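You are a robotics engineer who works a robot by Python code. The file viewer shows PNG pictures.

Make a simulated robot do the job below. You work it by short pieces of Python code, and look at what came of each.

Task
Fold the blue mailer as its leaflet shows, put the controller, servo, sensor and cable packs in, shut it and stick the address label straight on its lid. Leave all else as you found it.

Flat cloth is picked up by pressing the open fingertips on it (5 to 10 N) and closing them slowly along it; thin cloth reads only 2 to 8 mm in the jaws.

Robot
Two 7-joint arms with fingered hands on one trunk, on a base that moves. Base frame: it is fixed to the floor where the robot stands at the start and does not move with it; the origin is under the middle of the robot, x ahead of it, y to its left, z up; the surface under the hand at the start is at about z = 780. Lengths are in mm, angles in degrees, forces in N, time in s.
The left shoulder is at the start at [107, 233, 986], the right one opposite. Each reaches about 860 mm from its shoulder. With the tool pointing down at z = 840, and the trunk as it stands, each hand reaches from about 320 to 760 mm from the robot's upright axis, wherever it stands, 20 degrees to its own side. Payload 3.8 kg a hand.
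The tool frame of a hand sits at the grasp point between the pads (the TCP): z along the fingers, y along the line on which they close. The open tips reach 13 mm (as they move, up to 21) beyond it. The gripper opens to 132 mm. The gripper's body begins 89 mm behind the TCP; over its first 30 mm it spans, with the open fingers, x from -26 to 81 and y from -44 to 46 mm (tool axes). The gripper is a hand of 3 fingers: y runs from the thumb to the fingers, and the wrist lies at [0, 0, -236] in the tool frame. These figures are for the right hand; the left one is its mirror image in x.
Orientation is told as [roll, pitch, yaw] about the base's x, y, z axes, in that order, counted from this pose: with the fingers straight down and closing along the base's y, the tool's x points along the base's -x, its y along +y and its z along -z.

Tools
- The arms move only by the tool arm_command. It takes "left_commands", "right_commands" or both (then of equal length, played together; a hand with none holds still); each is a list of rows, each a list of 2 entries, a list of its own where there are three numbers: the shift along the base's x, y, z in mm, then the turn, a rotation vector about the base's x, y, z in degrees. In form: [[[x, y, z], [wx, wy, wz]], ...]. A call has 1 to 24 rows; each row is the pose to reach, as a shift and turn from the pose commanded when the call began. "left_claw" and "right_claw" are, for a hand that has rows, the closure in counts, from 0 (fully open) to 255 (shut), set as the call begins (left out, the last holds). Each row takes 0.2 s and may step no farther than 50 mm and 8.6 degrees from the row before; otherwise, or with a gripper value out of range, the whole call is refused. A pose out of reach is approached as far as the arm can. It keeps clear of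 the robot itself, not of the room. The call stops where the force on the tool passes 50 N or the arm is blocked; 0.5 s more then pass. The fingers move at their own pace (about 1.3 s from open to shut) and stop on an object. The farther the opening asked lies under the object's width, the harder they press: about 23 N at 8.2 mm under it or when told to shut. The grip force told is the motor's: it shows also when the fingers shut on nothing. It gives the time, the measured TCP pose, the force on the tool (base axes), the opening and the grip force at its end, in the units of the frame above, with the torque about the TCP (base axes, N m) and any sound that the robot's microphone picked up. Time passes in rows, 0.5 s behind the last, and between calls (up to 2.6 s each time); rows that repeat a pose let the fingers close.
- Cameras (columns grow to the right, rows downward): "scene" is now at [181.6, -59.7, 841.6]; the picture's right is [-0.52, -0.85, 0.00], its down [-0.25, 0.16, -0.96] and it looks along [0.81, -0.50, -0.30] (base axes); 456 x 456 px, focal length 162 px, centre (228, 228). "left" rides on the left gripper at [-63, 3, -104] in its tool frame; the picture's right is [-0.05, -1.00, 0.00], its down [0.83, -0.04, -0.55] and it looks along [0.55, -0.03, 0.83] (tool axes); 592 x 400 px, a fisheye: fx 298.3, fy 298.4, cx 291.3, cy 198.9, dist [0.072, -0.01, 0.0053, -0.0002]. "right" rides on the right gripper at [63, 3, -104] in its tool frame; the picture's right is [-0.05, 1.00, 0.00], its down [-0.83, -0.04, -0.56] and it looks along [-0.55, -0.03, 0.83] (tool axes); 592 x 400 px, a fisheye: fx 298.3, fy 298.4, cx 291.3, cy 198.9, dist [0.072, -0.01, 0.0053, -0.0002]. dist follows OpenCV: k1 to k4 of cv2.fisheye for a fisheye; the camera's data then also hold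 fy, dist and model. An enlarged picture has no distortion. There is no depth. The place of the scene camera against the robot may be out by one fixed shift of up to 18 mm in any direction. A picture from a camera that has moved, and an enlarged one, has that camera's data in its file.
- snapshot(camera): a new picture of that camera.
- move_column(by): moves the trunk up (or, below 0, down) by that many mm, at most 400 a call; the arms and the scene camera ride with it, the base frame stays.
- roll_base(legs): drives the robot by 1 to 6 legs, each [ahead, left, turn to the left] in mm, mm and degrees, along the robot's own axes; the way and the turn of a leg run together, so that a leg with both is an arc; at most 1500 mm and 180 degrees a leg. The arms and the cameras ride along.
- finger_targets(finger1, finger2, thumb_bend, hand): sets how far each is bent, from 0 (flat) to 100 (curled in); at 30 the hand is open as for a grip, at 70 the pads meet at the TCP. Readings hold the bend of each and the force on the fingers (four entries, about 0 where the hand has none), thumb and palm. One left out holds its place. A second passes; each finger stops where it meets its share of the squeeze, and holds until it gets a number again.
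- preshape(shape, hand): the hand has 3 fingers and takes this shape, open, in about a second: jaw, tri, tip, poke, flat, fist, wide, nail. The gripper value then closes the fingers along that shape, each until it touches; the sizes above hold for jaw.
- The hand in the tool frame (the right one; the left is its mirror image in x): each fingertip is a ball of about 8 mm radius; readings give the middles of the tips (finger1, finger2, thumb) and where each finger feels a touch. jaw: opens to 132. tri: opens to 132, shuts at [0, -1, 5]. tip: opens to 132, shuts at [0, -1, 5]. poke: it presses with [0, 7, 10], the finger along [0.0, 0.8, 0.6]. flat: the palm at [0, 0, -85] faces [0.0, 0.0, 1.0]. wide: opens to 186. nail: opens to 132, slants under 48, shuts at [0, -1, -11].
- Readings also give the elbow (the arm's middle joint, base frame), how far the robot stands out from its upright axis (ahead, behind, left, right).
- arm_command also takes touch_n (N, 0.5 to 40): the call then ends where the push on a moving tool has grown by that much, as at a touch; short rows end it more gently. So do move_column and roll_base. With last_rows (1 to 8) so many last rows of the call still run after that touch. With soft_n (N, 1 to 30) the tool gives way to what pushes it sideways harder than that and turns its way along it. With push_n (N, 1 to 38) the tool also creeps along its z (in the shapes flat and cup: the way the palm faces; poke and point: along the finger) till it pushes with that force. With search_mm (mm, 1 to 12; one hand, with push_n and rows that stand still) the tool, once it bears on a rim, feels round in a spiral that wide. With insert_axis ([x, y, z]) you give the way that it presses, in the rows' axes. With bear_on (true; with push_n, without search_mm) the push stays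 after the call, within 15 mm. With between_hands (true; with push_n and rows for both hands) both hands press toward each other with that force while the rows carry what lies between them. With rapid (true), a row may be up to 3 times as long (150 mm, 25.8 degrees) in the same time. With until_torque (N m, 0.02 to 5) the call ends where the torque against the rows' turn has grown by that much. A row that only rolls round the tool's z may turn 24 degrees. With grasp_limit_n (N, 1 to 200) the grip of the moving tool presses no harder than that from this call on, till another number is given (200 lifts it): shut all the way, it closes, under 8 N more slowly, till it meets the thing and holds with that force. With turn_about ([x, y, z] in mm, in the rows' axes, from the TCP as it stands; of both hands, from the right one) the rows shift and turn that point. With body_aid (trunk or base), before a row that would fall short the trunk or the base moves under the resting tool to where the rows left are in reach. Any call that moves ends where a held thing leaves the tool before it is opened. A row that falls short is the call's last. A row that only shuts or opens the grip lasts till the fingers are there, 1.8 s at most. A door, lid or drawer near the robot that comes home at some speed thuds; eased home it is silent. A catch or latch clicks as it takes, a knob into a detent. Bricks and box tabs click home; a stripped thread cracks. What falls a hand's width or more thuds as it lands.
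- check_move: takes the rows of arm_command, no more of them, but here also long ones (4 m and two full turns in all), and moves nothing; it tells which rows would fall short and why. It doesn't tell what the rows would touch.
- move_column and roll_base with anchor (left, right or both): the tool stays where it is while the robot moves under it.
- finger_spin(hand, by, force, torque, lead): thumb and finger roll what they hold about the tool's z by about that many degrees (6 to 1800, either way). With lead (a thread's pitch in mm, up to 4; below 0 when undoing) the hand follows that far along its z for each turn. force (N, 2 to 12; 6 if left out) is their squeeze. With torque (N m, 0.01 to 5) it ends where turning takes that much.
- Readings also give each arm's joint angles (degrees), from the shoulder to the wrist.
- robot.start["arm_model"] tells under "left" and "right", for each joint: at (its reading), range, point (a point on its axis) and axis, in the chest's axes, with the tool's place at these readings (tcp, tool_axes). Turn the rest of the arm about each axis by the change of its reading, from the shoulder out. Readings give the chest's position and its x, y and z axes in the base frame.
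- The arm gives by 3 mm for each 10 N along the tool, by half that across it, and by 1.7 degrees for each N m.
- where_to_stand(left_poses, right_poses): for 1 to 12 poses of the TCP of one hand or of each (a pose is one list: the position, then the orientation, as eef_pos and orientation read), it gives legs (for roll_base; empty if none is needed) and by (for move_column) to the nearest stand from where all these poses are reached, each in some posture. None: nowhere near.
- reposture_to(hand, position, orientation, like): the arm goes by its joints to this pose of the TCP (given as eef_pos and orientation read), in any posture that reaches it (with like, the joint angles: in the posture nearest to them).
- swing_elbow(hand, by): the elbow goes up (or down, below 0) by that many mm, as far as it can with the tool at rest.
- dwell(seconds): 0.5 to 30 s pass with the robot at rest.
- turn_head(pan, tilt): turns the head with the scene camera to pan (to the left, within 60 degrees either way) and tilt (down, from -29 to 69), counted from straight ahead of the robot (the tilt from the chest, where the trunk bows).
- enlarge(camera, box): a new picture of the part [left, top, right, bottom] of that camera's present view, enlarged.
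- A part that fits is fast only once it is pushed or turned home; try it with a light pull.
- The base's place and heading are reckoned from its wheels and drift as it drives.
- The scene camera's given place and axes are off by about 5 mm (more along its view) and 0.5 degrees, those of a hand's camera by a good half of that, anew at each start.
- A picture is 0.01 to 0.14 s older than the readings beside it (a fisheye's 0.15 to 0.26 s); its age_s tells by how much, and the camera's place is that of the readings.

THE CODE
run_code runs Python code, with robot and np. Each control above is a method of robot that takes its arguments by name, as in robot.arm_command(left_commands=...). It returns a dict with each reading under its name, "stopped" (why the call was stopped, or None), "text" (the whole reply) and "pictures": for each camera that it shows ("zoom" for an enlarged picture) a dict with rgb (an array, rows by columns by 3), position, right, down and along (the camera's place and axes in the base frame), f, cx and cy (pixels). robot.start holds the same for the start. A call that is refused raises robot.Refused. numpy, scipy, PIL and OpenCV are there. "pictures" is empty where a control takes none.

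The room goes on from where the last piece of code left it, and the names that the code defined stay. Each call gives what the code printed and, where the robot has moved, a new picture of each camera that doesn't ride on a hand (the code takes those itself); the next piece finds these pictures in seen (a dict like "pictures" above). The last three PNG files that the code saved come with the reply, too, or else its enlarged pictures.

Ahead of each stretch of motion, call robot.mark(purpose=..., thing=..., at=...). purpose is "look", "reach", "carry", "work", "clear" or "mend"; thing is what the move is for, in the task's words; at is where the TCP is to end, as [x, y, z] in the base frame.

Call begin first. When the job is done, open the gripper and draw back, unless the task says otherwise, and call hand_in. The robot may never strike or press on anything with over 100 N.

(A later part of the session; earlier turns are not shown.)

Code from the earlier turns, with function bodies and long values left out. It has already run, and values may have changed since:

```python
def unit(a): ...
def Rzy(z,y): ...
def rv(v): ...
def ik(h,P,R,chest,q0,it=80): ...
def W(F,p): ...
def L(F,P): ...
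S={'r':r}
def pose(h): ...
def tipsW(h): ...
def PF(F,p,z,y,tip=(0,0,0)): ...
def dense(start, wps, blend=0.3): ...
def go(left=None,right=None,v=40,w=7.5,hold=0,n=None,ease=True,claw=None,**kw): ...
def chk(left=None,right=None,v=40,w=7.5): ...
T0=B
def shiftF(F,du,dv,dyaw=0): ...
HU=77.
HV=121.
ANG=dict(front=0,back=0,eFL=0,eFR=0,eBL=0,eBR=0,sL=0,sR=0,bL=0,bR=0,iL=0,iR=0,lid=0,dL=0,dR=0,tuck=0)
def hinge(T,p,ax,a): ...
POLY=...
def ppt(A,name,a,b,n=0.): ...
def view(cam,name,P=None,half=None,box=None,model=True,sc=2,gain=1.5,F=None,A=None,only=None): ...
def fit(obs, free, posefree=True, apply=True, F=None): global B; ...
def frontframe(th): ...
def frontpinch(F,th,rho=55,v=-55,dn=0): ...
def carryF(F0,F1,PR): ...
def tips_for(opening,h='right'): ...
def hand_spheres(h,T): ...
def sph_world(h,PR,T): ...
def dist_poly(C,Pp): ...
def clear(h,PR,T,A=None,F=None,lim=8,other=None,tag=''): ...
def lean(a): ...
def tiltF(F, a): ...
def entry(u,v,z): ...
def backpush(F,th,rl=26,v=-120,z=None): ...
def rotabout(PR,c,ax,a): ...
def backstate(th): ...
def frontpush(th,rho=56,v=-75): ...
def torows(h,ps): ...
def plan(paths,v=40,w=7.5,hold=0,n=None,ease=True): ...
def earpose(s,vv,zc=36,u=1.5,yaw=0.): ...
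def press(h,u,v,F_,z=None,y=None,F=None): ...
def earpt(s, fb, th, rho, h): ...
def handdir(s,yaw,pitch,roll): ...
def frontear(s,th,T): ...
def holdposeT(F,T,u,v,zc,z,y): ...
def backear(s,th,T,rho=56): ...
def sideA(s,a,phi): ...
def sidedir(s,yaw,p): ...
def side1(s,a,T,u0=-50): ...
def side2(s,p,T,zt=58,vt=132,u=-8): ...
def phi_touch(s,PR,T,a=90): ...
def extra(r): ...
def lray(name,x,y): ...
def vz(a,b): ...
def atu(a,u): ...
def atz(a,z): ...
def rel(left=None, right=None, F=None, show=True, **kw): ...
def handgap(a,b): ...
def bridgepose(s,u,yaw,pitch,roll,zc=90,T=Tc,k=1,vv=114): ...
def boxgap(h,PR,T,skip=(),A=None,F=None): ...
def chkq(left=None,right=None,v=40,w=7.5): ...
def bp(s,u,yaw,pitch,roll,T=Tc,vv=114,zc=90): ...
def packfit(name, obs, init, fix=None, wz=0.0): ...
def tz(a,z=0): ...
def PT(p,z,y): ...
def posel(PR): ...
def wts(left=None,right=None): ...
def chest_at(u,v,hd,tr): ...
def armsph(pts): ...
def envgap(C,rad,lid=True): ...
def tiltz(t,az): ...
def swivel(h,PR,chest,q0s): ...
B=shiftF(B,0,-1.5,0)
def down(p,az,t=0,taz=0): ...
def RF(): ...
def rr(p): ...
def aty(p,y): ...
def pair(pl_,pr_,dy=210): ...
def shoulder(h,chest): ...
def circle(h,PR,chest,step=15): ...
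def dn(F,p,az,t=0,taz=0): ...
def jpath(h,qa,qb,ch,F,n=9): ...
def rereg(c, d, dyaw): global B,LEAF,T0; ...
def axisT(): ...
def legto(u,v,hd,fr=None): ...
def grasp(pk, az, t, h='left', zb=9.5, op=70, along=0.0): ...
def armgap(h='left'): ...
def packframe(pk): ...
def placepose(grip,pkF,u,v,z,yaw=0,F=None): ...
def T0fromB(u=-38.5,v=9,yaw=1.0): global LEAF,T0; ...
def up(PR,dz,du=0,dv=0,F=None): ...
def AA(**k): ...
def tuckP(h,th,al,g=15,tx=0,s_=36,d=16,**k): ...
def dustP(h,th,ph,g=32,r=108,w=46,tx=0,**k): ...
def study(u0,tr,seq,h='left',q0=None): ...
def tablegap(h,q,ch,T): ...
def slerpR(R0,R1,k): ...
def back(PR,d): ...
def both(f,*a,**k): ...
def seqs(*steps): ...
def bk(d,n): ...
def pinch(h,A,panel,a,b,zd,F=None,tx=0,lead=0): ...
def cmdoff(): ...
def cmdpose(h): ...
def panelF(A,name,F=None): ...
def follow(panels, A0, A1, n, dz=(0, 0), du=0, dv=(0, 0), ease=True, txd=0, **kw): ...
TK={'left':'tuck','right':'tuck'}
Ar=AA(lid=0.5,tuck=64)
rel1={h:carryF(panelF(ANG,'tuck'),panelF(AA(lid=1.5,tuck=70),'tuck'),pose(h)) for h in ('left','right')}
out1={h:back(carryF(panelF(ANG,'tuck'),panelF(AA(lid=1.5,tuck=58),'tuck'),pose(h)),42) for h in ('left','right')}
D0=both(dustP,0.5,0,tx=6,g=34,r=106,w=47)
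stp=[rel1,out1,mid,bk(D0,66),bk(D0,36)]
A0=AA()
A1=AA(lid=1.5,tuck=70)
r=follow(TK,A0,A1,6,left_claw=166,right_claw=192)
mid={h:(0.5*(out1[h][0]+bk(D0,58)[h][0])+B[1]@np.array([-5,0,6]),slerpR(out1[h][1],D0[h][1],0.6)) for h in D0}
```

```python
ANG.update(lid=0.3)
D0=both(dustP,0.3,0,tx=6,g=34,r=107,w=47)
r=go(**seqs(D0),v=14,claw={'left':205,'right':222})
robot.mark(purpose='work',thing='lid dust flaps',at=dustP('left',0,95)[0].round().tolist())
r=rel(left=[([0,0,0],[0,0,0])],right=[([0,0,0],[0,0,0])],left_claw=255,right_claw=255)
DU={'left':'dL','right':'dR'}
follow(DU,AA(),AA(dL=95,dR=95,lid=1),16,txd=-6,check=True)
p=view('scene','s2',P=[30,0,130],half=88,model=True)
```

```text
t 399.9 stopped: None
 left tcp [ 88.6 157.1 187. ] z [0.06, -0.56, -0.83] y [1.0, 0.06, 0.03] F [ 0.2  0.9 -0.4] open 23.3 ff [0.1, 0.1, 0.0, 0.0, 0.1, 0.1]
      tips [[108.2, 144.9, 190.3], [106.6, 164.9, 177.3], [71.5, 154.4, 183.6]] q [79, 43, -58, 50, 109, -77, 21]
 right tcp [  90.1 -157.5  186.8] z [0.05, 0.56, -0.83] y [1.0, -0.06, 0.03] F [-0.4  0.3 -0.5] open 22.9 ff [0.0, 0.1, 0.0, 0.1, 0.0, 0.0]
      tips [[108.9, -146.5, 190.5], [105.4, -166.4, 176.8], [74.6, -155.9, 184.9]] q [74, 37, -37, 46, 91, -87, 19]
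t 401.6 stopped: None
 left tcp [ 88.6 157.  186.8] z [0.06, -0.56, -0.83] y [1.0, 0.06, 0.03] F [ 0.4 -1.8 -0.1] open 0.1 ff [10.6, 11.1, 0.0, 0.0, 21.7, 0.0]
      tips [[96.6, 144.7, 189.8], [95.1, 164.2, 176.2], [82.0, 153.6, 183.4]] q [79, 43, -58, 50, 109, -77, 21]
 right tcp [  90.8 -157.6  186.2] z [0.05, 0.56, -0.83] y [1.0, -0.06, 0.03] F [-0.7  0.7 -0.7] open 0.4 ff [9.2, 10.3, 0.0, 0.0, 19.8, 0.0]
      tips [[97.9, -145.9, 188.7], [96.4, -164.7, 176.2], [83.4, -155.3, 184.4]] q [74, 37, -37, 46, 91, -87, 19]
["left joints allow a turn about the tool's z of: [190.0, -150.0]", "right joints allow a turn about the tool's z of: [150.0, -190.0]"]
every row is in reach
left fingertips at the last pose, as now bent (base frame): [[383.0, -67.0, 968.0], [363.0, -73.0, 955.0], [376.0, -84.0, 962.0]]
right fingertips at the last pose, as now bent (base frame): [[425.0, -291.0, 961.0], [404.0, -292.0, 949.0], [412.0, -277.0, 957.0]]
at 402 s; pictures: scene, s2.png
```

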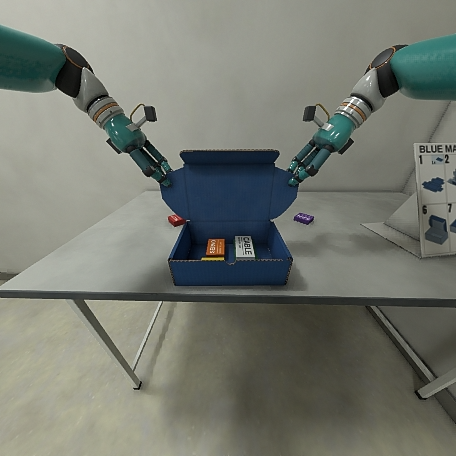

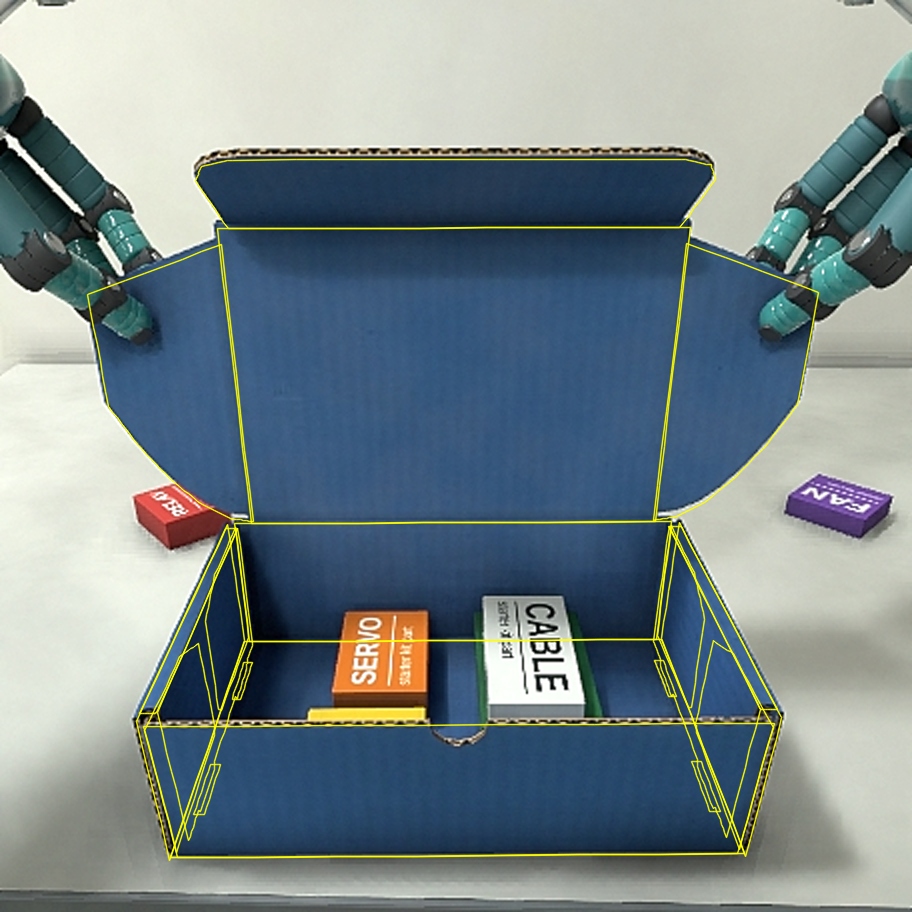

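```python
def panelsT(A):
    I=(np.eye(3),np.zeros(3)); T={'base':I}
    T['front']=hinge(I,(-HU,0),(0,1,0),A['front']); T['back']=hinge(I,(HU,0),(0,-1,0),A['back'])
    T['lid']=hinge(T['back'],(152.5,0),(0,-1,0),A['lid']); T['tuck']=hinge(T['lid'],(302.5,0),(0,-1,0),A['tuck'])
    for s,n in ((1,'L'),(-1,'R')):
        T['eF'+n]=hinge(T['front'],(0,s*118),(s,0,0),A['eF'+n]); T['eB'+n]=hinge(T['back'],(0,s*118),(s,0,0),A['eB'+n])
        T['s'+n]=hinge(I,(0,s*HV),(s,0,0),A['s'+n]); T['b'+n]=hinge(T['s'+n],(0,s*197),(s,0,0),A['b'+n]); T['i'+n]=hinge(T['b'+n],(0,s*203.5),(s,0,0),A['i'+n])
        T['d'+n]=hinge(T['lid'],(0,s*109.5),(s,0,0),A['d'+n])
    return T
POLY['lid']=[(152.5,-109.5),(302.5,-109.5),(302.5,109.5),(152.5,109.5)]
POLY['tuck']=[(302.5,-105),(353,-105),(366,-99),(371.5,-86),(371.5,86),(366,99),(353,105),(302.5,105)]
POLY['dL']=[(153.5,109.5),(156,121),(164,135),(179,150),(198,164),(218,175),(273,175),(295,109.5)]; POLY['dR']=[(a,-b) for a,b in POLY['dL']]
POLY['back']=[(77,-118),(152.5,-118),(152.5,118),(77,118)]
A0=AA(); A1=AA(dL=46,dR=46)
r=follow(DU,A0,A1,8,txd=-3); ANG.update(A1)
p=view('scene','s2',P=[30,0,130],half=88,model=True)
```

```text
t 403.6 stopped: None
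 left tcp [ 54.3 144.2 189.4] z [0.4, -0.35, -0.85] y [0.68, 0.74, 0.01] F [0.5 2.4 0.9] open 0.1 ff [10.1, 13.3, 0.0, 0.0, 21.4, 0.1]
      tips [[68.7, 140.8, 191.8], [54.3, 154.8, 178.2], [51.5, 137.7, 186.8]] q [78, 58, -68, 92, 82, -55, 100]
 right tcp [  54.9 -147.2  189.1] z [0.39, 0.35, -0.85] y [0.67, -0.74, 0.0] F [-0.7 -2.1 -0.9] open 0.5 ff [8.2, 13.2, 0.0, 0.0, 20.0, 0.1]
      tips [[68.0, -144.4, 192.2], [54.5, -158.2, 178.3], [51.7, -141.5, 186.9]] q [62, 49, -39, 91, 70, -74, 92]
moments [ 0.1 -0.  -0.1] [-0.1  0.   0.1]
at 404 s; pictures: scene, s2.png
```

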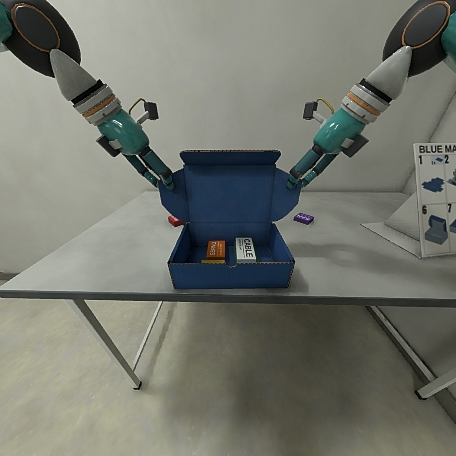

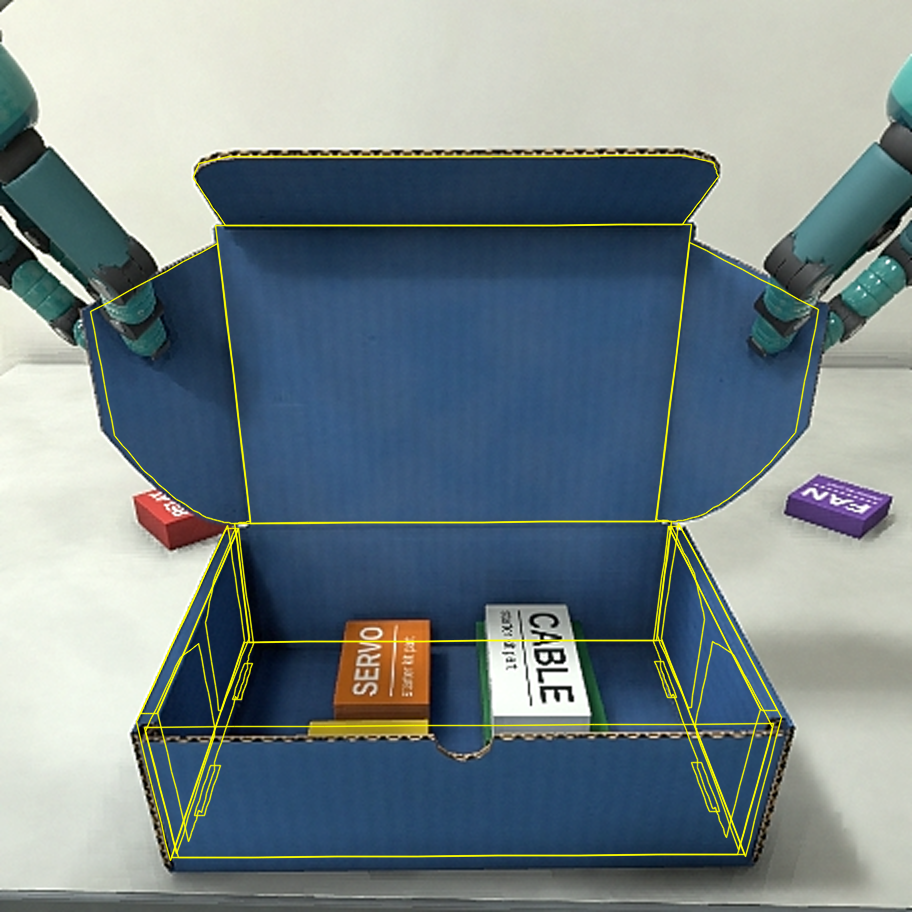

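```python
A0=AA(); A1=AA(dL=96,dR=96)
follow(DU,A0,A1,9,txd=-5,du=45,check=True)
r=follow(DU,A0,A1,9,txd=-5,du=45,dv=(-0.5,2)); ANG.update(A1); B=shiftF(B,45,0)
p=view('scene','s2',P=[30,0,130],half=75,model=True)
p=view('left','l0',model=False,gain=1.3)
p=view('right','r0',model=False,gain=1.3)
```

```text
every row is in reach
left fingertips at the last pose, as now bent (base frame): [[429.0, -57.0, 968.0], [409.0, -63.0, 955.0], [422.0, -73.0, 964.0]]
right fingertips at the last pose, as now bent (base frame): [[470.0, -281.0, 962.0], [450.0, -284.0, 949.0], [457.0, -269.0, 957.0]]
t 405.7 stopped: None
 left tcp [ 87.2 105.4 190.9] z [0.53, 0.02, -0.85] y [-0.09, 1.0, -0.03] F [-0.9  2.5  1.6] open 0.1 ff [10.7, 12.9, 0.0, 0.0, 21.3, 0.0]
      tips [[99.3, 113.9, 192.9], [79.4, 112.2, 179.9], [89.4, 98.1, 187.9]] q [86, 42, -72, 86, 58, -75, 162]
 right tcp [  82.7 -105.5  189.7] z [0.52, -0.02, -0.85] y [-0.09, -1.0, -0.03] F [-1.3 -2.7  1.7] open 0.3 ff [10.7, 12.5, 0.0, 0.0, 20.4, 0.1]
      tips [[94.6, -112.8, 190.8], [74.5, -111.5, 178.4], [84.6, -99.2, 187.7]] q [70, 34, -46, 87, 42, -89, 149]
moments [ 0.1  0.  -0. ] [-0.1  0.  -0. ]
at 406 s; pictures: scene, s2.png, l0.png, r0.png
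```

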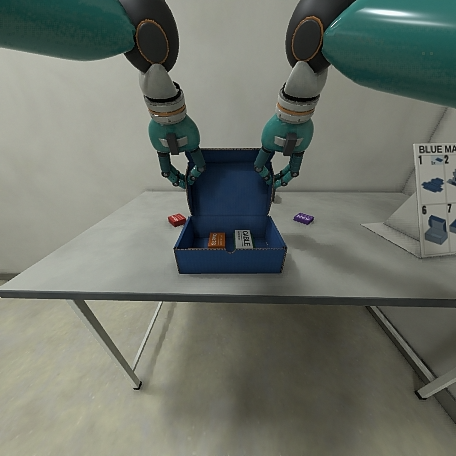

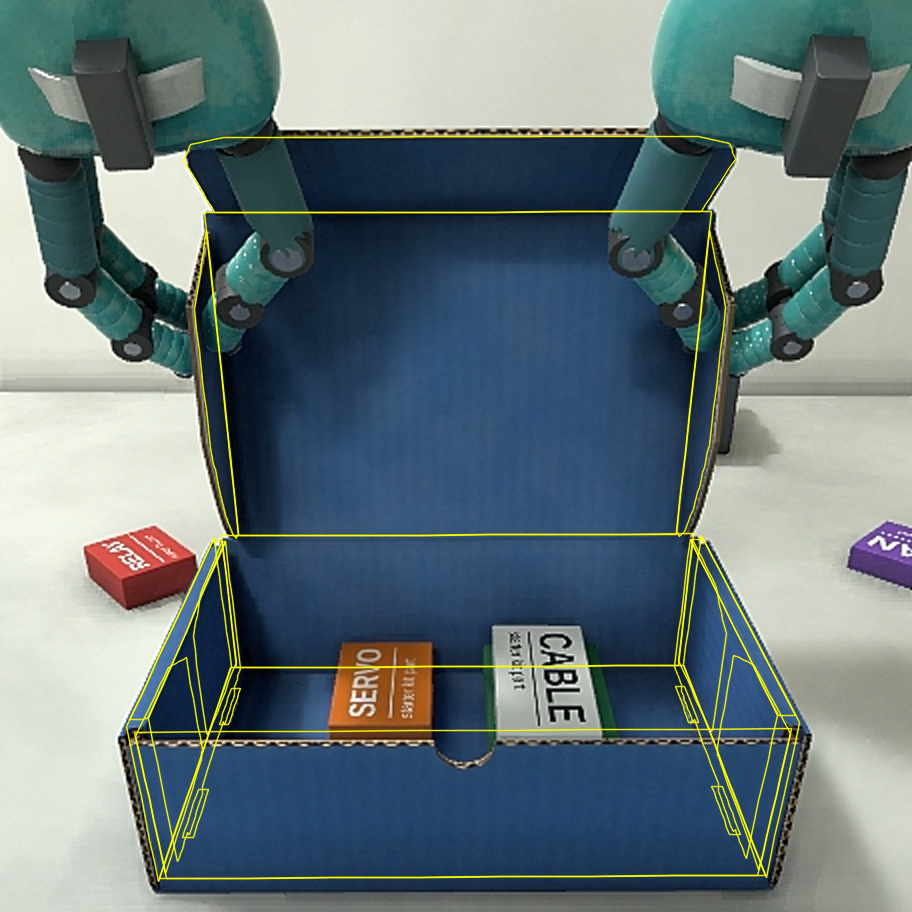

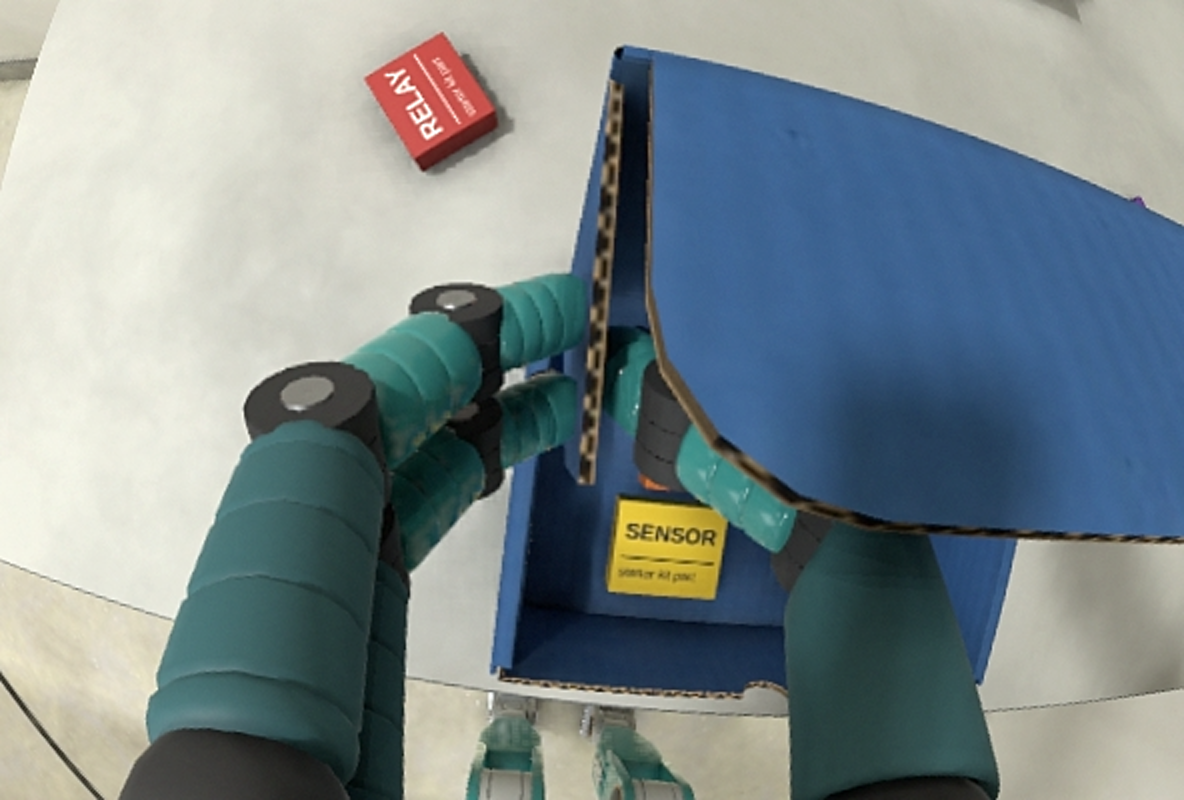

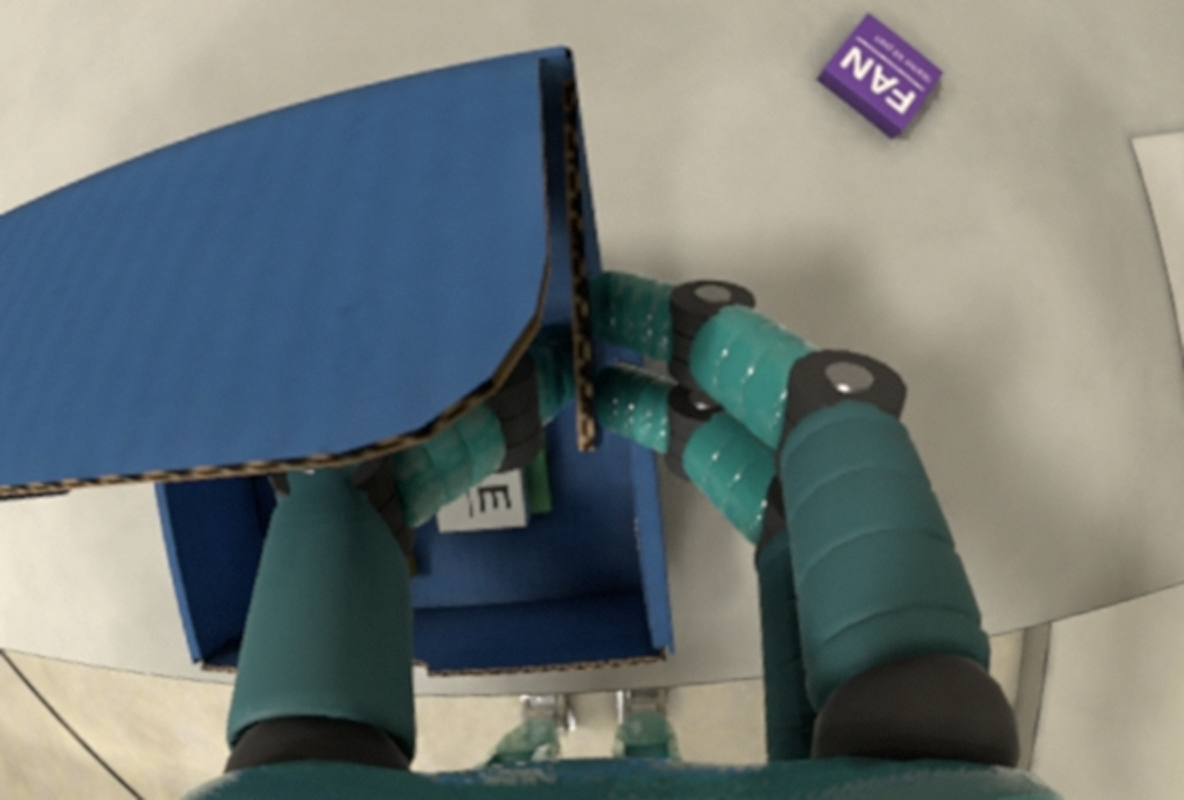

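```python
obs=[('s2',127,741,'front',-151.5,118),('s2',801,739,'front',-151.5,-118),('s2',163,892,'front',-77,118),('s2',765,888,'front',-77,-118),
('l0',620,52,'lid',302.5,109.5),('l0',587,484,'dL',273,175),('l0',499,673,'front',-151.5,118),('r0',564,52,'lid',302.5,-109.5),('r0',587,450,'dR',273,-175),('r0',666,654,'front',-151.5,-118),('s2',238,536,'back',152.5,109.5),('s2',680,535,'back',152.5,-109.5)]
fit(obs,['lid','dL','dR'])
for h in ('left','right'): print(h,L(panelF(ANG,DU[h]),tipsW(h)).round(1).tolist())
for du in (50,75,100):
    print(du); follow(DU,AA(),AA(lid=54),12,du=du,check=True)
```

```text
shift [-6.  -0.3 -0. ] {'lid': np.float64(-1.3), 'dL': np.float64(93.1), 'dR': np.float64(94.6)} res [1.2 1.3 1.  1.3 2.2 0.3 2.4 0.6 0.9 1.7 2.3 1.9]
box in table frame [0.5 9.4] 1.0
left [[266.3, 140.5, -4.9], [251.6, 159.3, -4.1], [260.4, 150.8, 10.4]]
right [[263.8, -144.9, -4.4], [249.8, -163.9, -4.6], [259.9, -155.6, 8.5]]
50
every row is in reach
left fingertips at the last pose, as now bent (base frame): [[394.0, -65.0, 900.0], [392.0, -66.0, 876.0], [395.0, -80.0, 890.0]]
right fingertips at the last pose, as now bent (base frame): [[437.0, -285.0, 891.0], [436.0, -284.0, 867.0], [432.0, -272.0, 880.0]]
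75
every row is in reach
left fingertips at the last pose, as now bent (base frame): [[418.0, -60.0, 900.0], [417.0, -62.0, 876.0], [420.0, -75.0, 890.0]]
right fingertips at the last pose, as now bent (base frame): [[462.0, -280.0, 891.0], [460.0, -279.0, 867.0], [457.0, -267.0, 880.0]]
100
every row is in reach
left fingertips at the last pose, as now bent (base frame): [[443.0, -55.0, 900.0], [441.0, -57.0, 876.0], [444.0, -70.0, 890.0]]
right fingertips at the last pose, as now bent (base frame): [[486.0, -275.0, 891.0], [485.0, -274.0, 867.0], [481.0, -262.0, 880.0]]
at 406 s; pictures: scene
```

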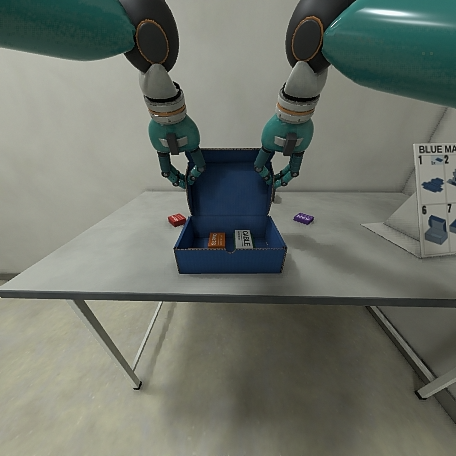

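```python
robot.mark(purpose='work',thing='mailer lid',at=dustP('left',55,94,F=shiftF(B,55,0))[0].round().tolist())
A0=AA(); A1=AA(lid=28)
r=follow(DU,A0,A1,7,du=30,dv=(-1,0.5)); ANG.update(A1); B=shiftF(B,30,0)
p=view('scene','s2',P=[20,0,100],half=62,model=False,gain=2.0)
```

```text
t 407.6 stopped: None
 left tcp [ 25.7 104.3 159.2] z [0.87, 0.02, -0.49] y [-0.06, 1.0, -0.08] F [-1.8  2.4  4.3] open 0.1 ff [11.2, 13.2, 0.1, 0.1, 22.1, 0.0]
      tips [[35.4, 112.9, 166.8], [23.6, 109.8, 145.9], [29.2, 97.0, 157.7]] q [59, 38, -60, 105, 5, -78, 173]
 right tcp [  22.5 -105.6  159.2] z [0.87, -0.01, -0.49] y [-0.05, -1.0, -0.07] F [-0.7 -1.7  1.8] open 0.3 ff [10.5, 13.0, 0.0, 0.1, 21.4, 0.1]
      tips [[32.1, -113.2, 166.4], [20.9, -111.6, 145.3], [26.2, -97.1, 158.0]] q [46, 30, -44, 106, -2, -77, 156]
moments [0.1 0.  0.1] [-0.   0.  -0.1]
at 408 s; pictures: scene, s2.png
```

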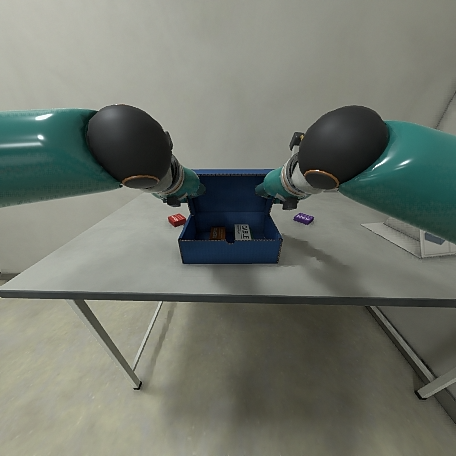

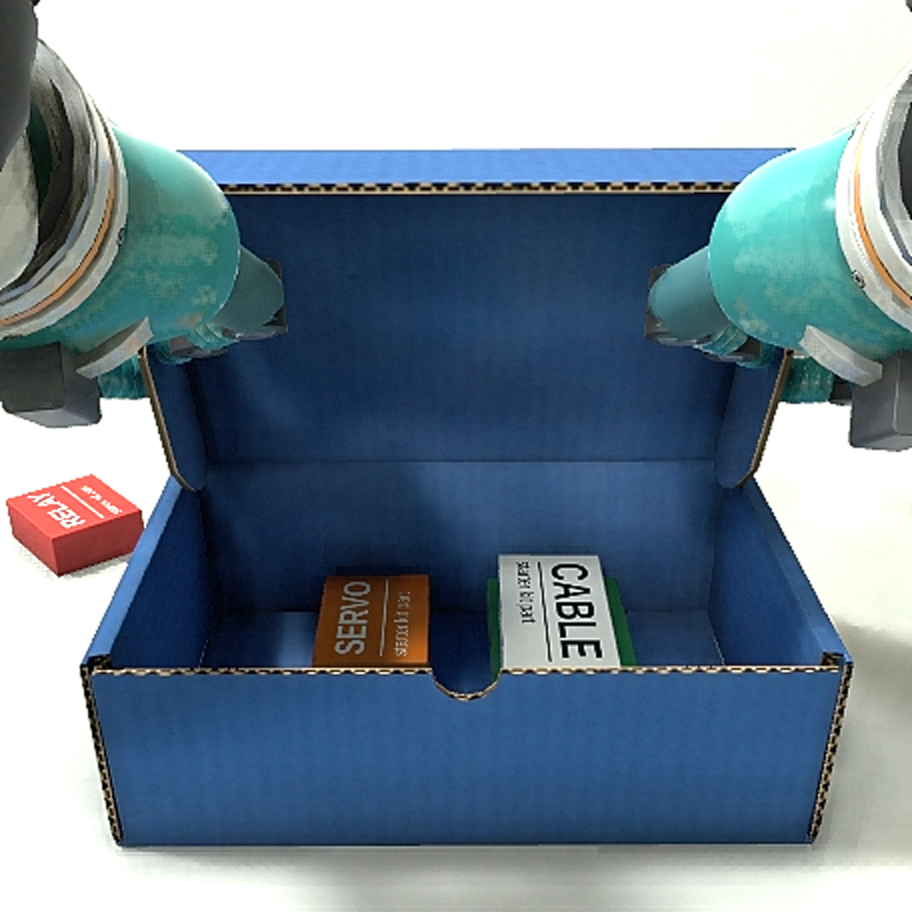

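```python
follow(DU,AA(),AA(lid=56),6,du=25,dz=(1.5,0.5),check=True)
print(S['r']['left_elbow'],S['r']['right_elbow'], L(RF(),np.array(S['r']['left_elbow'])),L(RF(),np.array(S['r']['right_elbow'])))
p=view('scene','s3',box=[175,195,205,235],model=False,gain=2.0)
p=view('scene','s4',box=[255,195,285,235],model=False,gain=2.0)
```

```text
every row is in reach
left fingertips at the last pose, as now bent (base frame): [[398.0, -65.0, 898.0], [397.0, -68.0, 874.0], [399.0, -80.0, 887.0]]
right fingertips at the last pose, as now bent (base frame): [[440.0, -285.0, 887.0], [439.0, -283.0, 863.0], [435.0, -270.0, 876.0]]
[31.2, 130.7, 1045.7] [130.4, -586.8, 980.3] [277.2 369.  265.7] [ 236.4 -354.1  200.3]
at 408 s; pictures: scene, s3.png, s4.png
```

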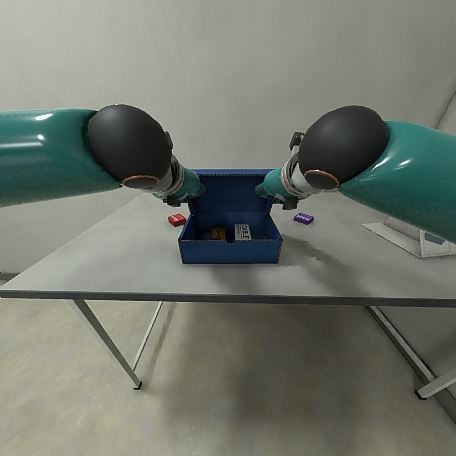

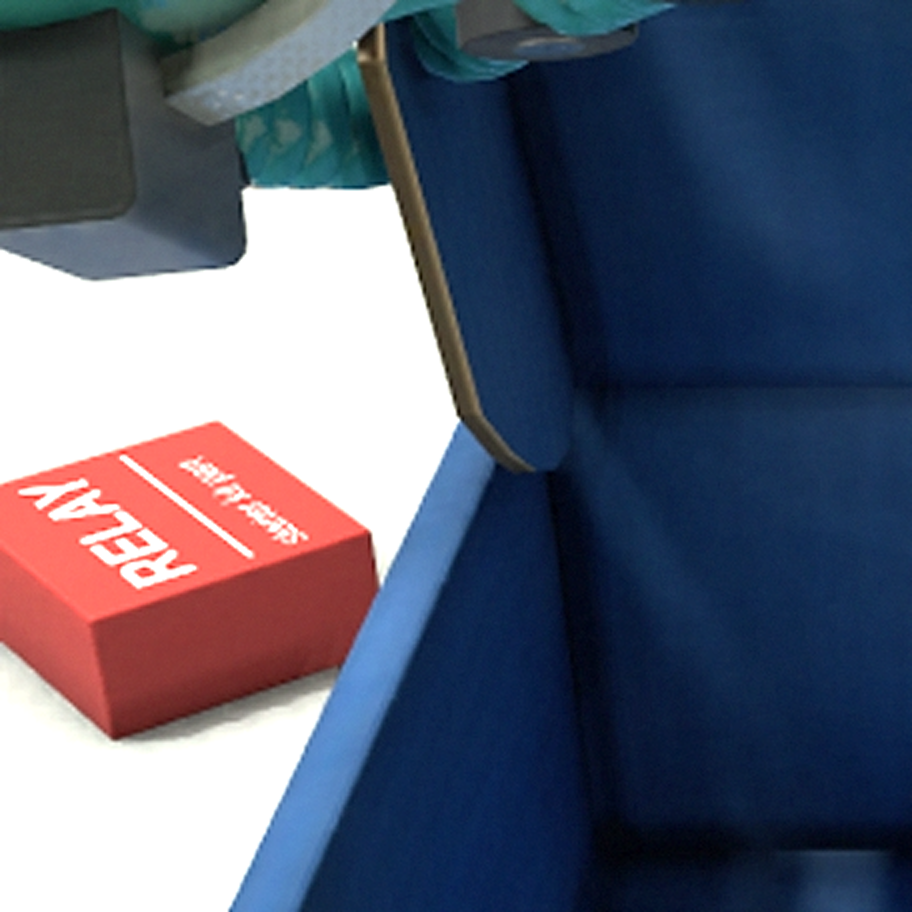

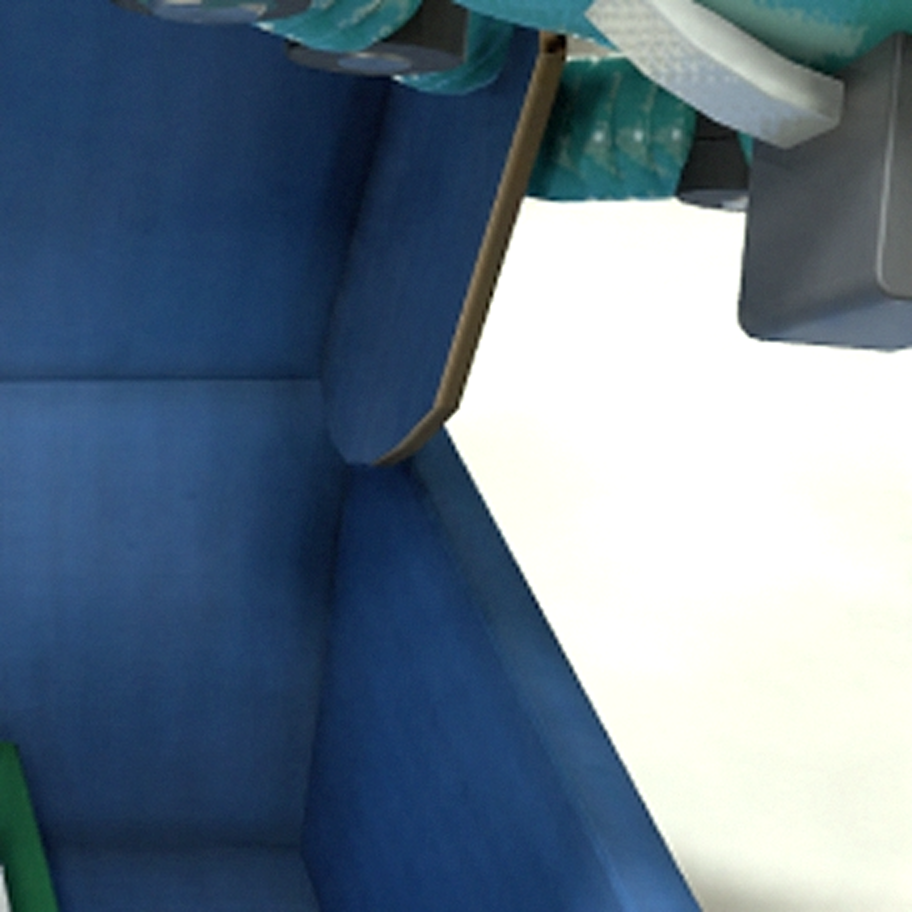

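```python
A0=AA(); A1=AA(lid=56)
r=follow(DU,A0,A1,7,du=25,dz=(1.5,0.5)); ANG.update(A1); B=shiftF(B,25,0)
p=view('scene','s2',P=[0,0,90],half=62,model=True,gain=1.7)
p=view('left','l0',model=False,gain=1.3)
p=view('right','r0',model=False,gain=1.3)
```

```text
t 409.5 stopped: None
 left tcp [ -6.1 104.5 109.8] z [1.0, 0.02, -0.02] y [-0.02, 1.0, -0.09] F [ 0.   1.2 -1.8] open 0.1 ff [10.0, 12.8, 0.1, 0.1, 21.5, 0.0]
      tips [[-1.1, 113.0, 121.1], [-1.7, 110.0, 97.1], [-2.3, 97.2, 110.0]] q [23, 11, -32, 91, -62, -41, 172]
 right tcp [  -9.6 -105.9  107.8] z [1.0, -0.02, -0.02] y [-0.02, -1.0, -0.09] F [-0.7 -1.5  2.7] open 0.2 ff [10.4, 12.0, 0.1, 0.1, 20.9, 0.0]
      tips [[-5.7, -113.2, 119.2], [-4.8, -111.3, 95.5], [-5.7, -97.4, 108.5]] q [21, 10, -30, 92, -62, -38, 170]
moments [ 0.1  0.  -0. ] [-0.   0.  -0.1]
at 410 s; pictures: scene, s2.png, l0.png, r0.png
```

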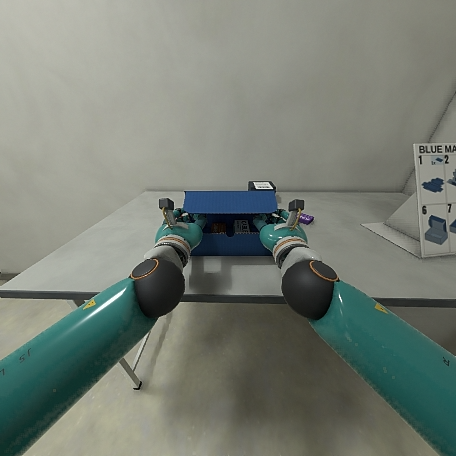

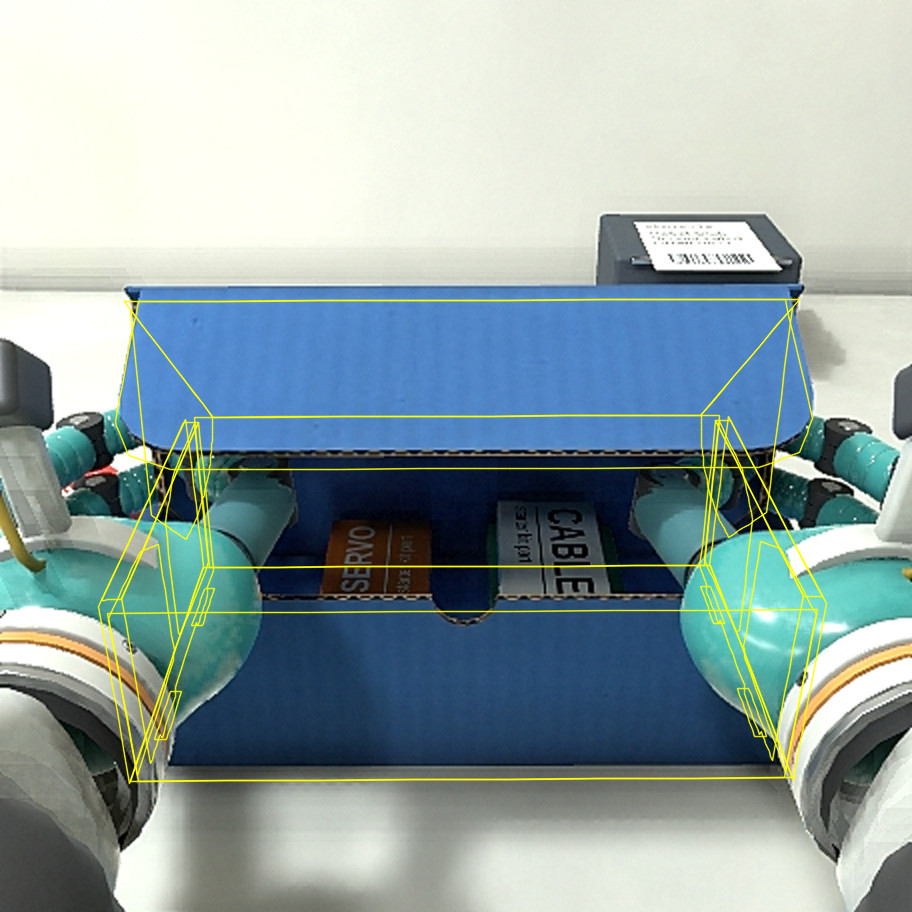

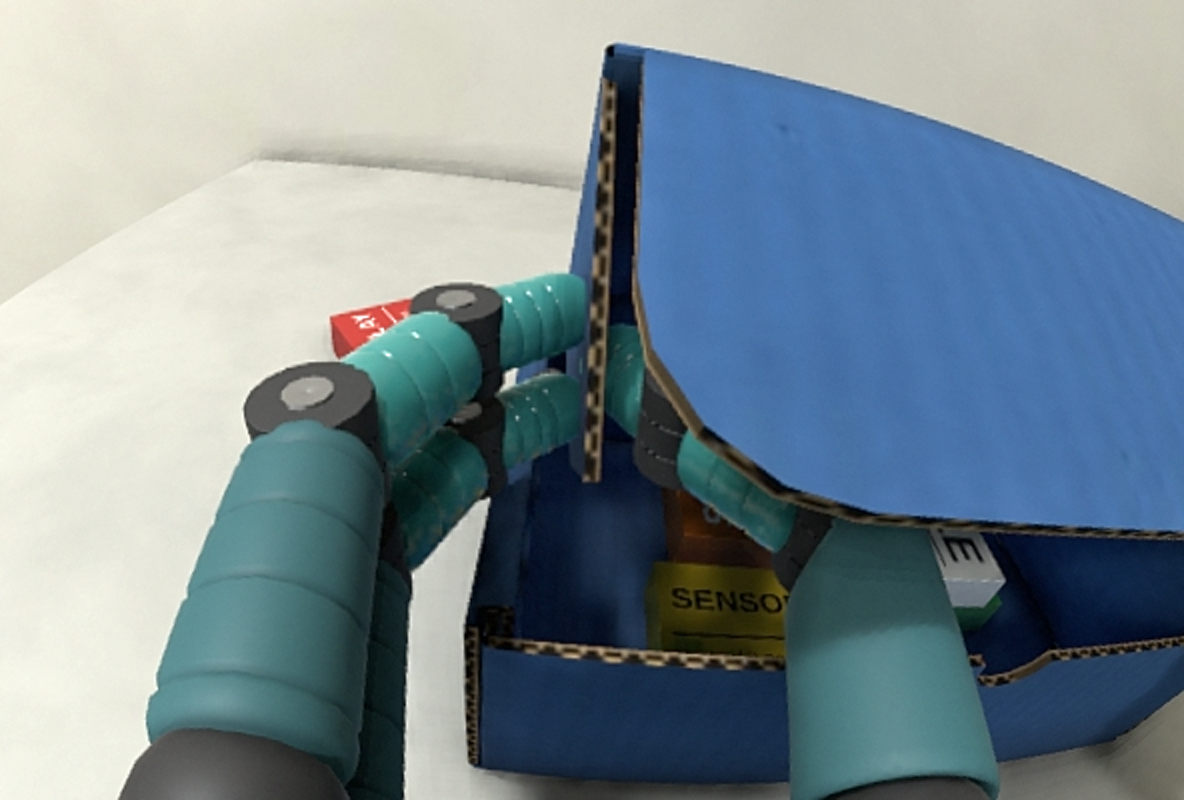

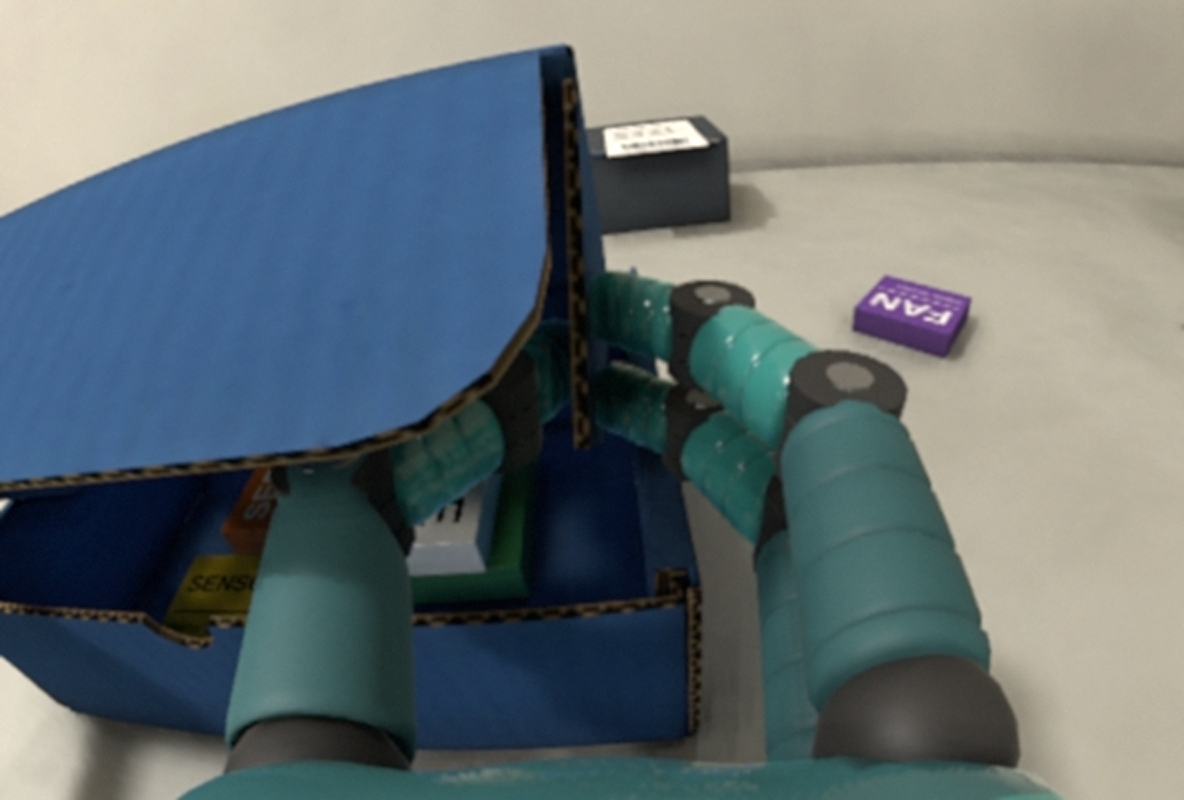

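```python
obs=[('l0',612,48,'lid',302.5,109.5),('l0',593,481,'dL',273,175),('l0',478,640,'front',-151.5,118),('l0',481,767,'front',-77,118),('r0',564,50,'lid',302.5,-109.5),('r0',582,446,'dR',273,-175),('r0',690,598,'front',-151.5,-118),('r0',690,738,'front',-77,-118),
 ('s2',126,289,'lid',302.5,109.5),('s2',802,287,'lid',302.5,-109.5)]
fit(obs,['lid','dL','dR','front'])
print(S['r']['trunk travel left (down, up)'],axisT())
def absA(th,al): return AA(lid=th+90-ANG['back'],tuck=al)
def corner(th,al,v=0,op=62,s_=42,h='left',gap=0,F=None):
    # thumb ball on the tuck's outer face at s_, finger balls on the lid's outer face, hand opening op
    F=F or B; A=absA(th,al); D=op+17
    t=ppt(A,'tuck',302.5+s_,v,-9.5-gap); Rl,tl=panelsT(A)['lid']; q=Rl.T@(t-tl); dn_=q[2]-(1.5-9.5-gap)
    f=ppt(A,'lid',q[0]-np.sqrt(D*D-dn_*dn_),v,-9.5-gap); y=unit(f-t); z=np.array([y[2],0,-y[0]])
    R=F[1]@Rzy(z,y); return (W(F,t)-R@np.array([0,-op/2-9,4.5]),R)
for th,al in [(35,63),(45,63),(50,85),(54,103),(64,103),(72,101)]:
    c=corner(th,al); print(th,al,L(B,c[0]).round(),(B[1].T@c[1][:,2]).round(2).tolist(),'tip',ppt(absA(th,al),'tuck',371.5,0).round(1),boxgap('left',c,tips_for(62,'left'),skip=('f1tip','f2tip','thtip'),A=absA(th,al)))
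print('front wall top',ppt(ANG,'front',-151.5,0),'hinge',ppt(ANG,'back',152.5,0))
BS=PF(B,(104,-10,52),(0,0.5,-0.866),(0,-0.866,-0.5)); print(boxgap('right',BS,tips_for(40),A=absA(40,63)))
for u0 in (-400,-430):
    print(u0); study(u0,200,[('c45',corner(45,63)),('c54',corner(54,103)),('c72',corner(72,101))],q0=[80,50,-70,100,70,-60,90])
    study(u0,200,[('bs',BS)],h='right',q0=[70,34,-46,87,42,-89,149])
print(handgap(('left',corner(45,63),tips_for(62,'left')),('right',BS,tips_for(40))))
```

```text
shift [6.4 0.9 0.4] {'lid': np.float64(55.5), 'dL': np.float64(95.1), 'dR': np.float64(97.0), 'front': np.float64(89.3)} res [1.9 3.6 2.9 3.  3.8 0.4 1.6 1.8 1.  3.6]
box in table frame [61.9 11.3] 1.4
[-484.0, -3.0] [-572.5    6.8    0.8]
35 63 [ -9.   0. 192.] [-0.38, 0.0, -0.92] tip [-72.6   0.  190.1] (11.1, np.str_('f1d'), 'lid')
45 63 [-27.  -0. 175.] [-0.21, 0.0, -0.98] tip [-89.9   0.  161.6] (11.1, np.str_('f1d'), 'lid')
50 85 [-30.  -0. 155.] [-0.0, 0.0, -1.0] tip [-82.    0.  124.5] (10.8, np.str_('thd'), 'tuck')
54 103 [-25.   0. 139.] [0.1, -0.0, -1.0] tip [-66.6   0.  101.5] (9.0, np.str_('thd'), 'tuck')
64 103 [-34.   0. 119.] [0.27, -0.0, -0.96] tip [-68.6   0.   75.4] (9.0, np.str_('thd'), 'tuck')
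72 101 [-41.  -0. 103.] [0.4, -0.0, -0.92] tip [-69.3   0.   54.7] (6.6, np.str_('thd'), 'front')
front wall top [-77.9   0.   76. ] hinge [81.7  0.  76.9]
(-2.0, np.str_('f2J2'), 'back')
-400
  c45            err   0.0 q [101, 31, -83, 80, 109, -86, 69] wrist [485, -6, 406] elbow [355, 261, 443] D 513
  c54            err   0.0 q [100, 34, -87, 98, 88, -76, 86] wrist [413, -6, 374] elbow [353, 279, 441] D 452
  c72            err   0.0 q [95, 32, -90, 113, 60, -80, 107] wrist [326, -7, 319] elbow [354, 278, 406] D 392
  bs             err   0.0 q [67, 26, -47, 60, 82, -73, 124] wrist [567, -133, 257] elbow [317, -298, 266] D 566
-430
  c45            err   0.0 q [101, 28, -83, 71, 109, -89, 63] wrist [515, -6, 406] elbow [356, 245, 438] D 539
  c54            err   0.0 q [100, 32, -86, 91, 89, -77, 80] wrist [443, -7, 374] elbow [354, 273, 434] D 478
  c72            err   0.0 q [94, 32, -89, 107, 61, -78, 102] wrist [356, -7, 319] elbow [354, 280, 402] D 415
  bs             err   0.0 q [72, 21, -45, 46, 82, -74, 116] wrist [597, -134, 257] elbow [329, -265, 281] D 594
(np.float64(50.9), 'f1J2', 'body')
at 410 s; pictures: none, as the robot has not moved
```

```python
PL,RLr=pose('left'); PR_,RRr=pose('right')
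c35=corner(40,63)
Lready=(W(B,[-172,5,262]),c35[1]); Rready=(W(B,[-62,-200,150]),BS[1])
w1={h:back(pose(h),52) for h in ('left','right')}
w2={'left':(W(B,[-125,128,128]),rv(B[1][:,1]*32)@RLr),'right':(W(B,[-88,-150,116]),slerpR(RRr,BS[1],0.28))}
w3={'left':(W(B,[-168,90,200]),slerpR(rv(B[1][:,1]*32)@RLr,Lready[1],0.52)),'right':(W(B,[-80,-188,134]),slerpR(RRr,BS[1],0.65))}
w4={'left':Lready,'right':Rready}
stp=[w1,w2,w3,w4]
for A in (absA(52,64),absA(30,62)):
  for h in ('left','right'):
    ds=dense(pose(h),[s[h] for s in stp]); print(h,[boxgap(h,ds[i],tips_for(34,h),A=A)[0::2] for i in range(0,len(ds),len(ds)//14)])
chk(**seqs(*stp),w=8)
ch=chest_at(-400,6.8+172*np.sin(np.radians(0.8)),0.8,200)
Rr2=(Rready[0]+RF()[1]@np.array([172,0,0]),Rready[1]); q,e,pts=ik('right',*Rr2,ch,[67,26,-47,60,82,-73,124]); print(q.round(),e,L(T0,pts[3]),envgap(*armsph(pts),lid=False),circle('right',Rr2,ch))
```

```text
left [(9.7, 'bL'), (12.8, 'tuck'), (9.9, 'tuck'), (12.4, 'tuck'), (20.0, 'tuck'), (28.5, 'tuck'), (40.9, 'tuck'), (45.0, 'tuck'), (53.6, 'tuck'), (65.0, 'tuck'), (73.2, 'tuck'), (82.1, 'tuck'), (91.5, 'tuck'), (99, ''), (99, '')]
right [(9.1, 'bR'), (9.4, 'sR'), (13.7, 'tuck'), (9.2, 'tuck'), (8.8, 'tuck'), (11.4, 'tuck'), (16.1, 'tuck'), (22.5, 'tuck'), (29.5, 'tuck'), (37.9, 'tuck'), (45.7, 'tuck'), (49.9, 'tuck'), (53.9, 'tuck'), (57.1, 'tuck'), (60.0, 'tuck')]
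left [(9.7, 'bL'), (13.9, 'sL'), (29.5, 'sL'), (47.2, 'sL'), (61.9, 'front'), (73.6, 'sL'), (75.8, 'tuck'), (70.6, 'tuck'), (68.0, 'tuck'), (69.7, 'tuck'), (65.7, 'tuck'), (66.6, 'tuck'), (69.8, 'tuck'), (74.7, 'tuck'), (80.9, 'tuck')]
right [(9.1, 'bR'), (9.4, 'sR'), (17.2, 'sR'), (26.1, 'sR'), (31.8, 'sR'), (33.4, 'sR'), (38.7, 'sR'), (45.0, 'sR'), (52.1, 'sR'), (59.7, 'sR'), (64.2, 'tuck'), (62.1, 'tuck'), (61.6, 'tuck'), (61.7, 'tuck'), (62.8, 'tuck')]
21 rows; every row is in reach
left fingertips at the last pose, as now bent (base frame): [[289.0, -209.0, 1032.0], [284.0, -185.0, 1032.0], [274.0, -200.0, 1037.0]]
right fingertips at the last pose, as now bent (base frame): [[444.0, -375.0, 912.0], [421.0, -379.0, 912.0], [430.0, -366.0, 920.0]]
[ 71.  53. -51.  66. 104. -81. 112.] 2.9694500217142267e-13 [-101.8 -407.1  346.1] (120, 'leaf') (565, [152, 152, 152, 152, 151, 147, 141, 134, 128, 123, 121, 123, 128, 134, 141])
at 410 s; pictures: scene
```

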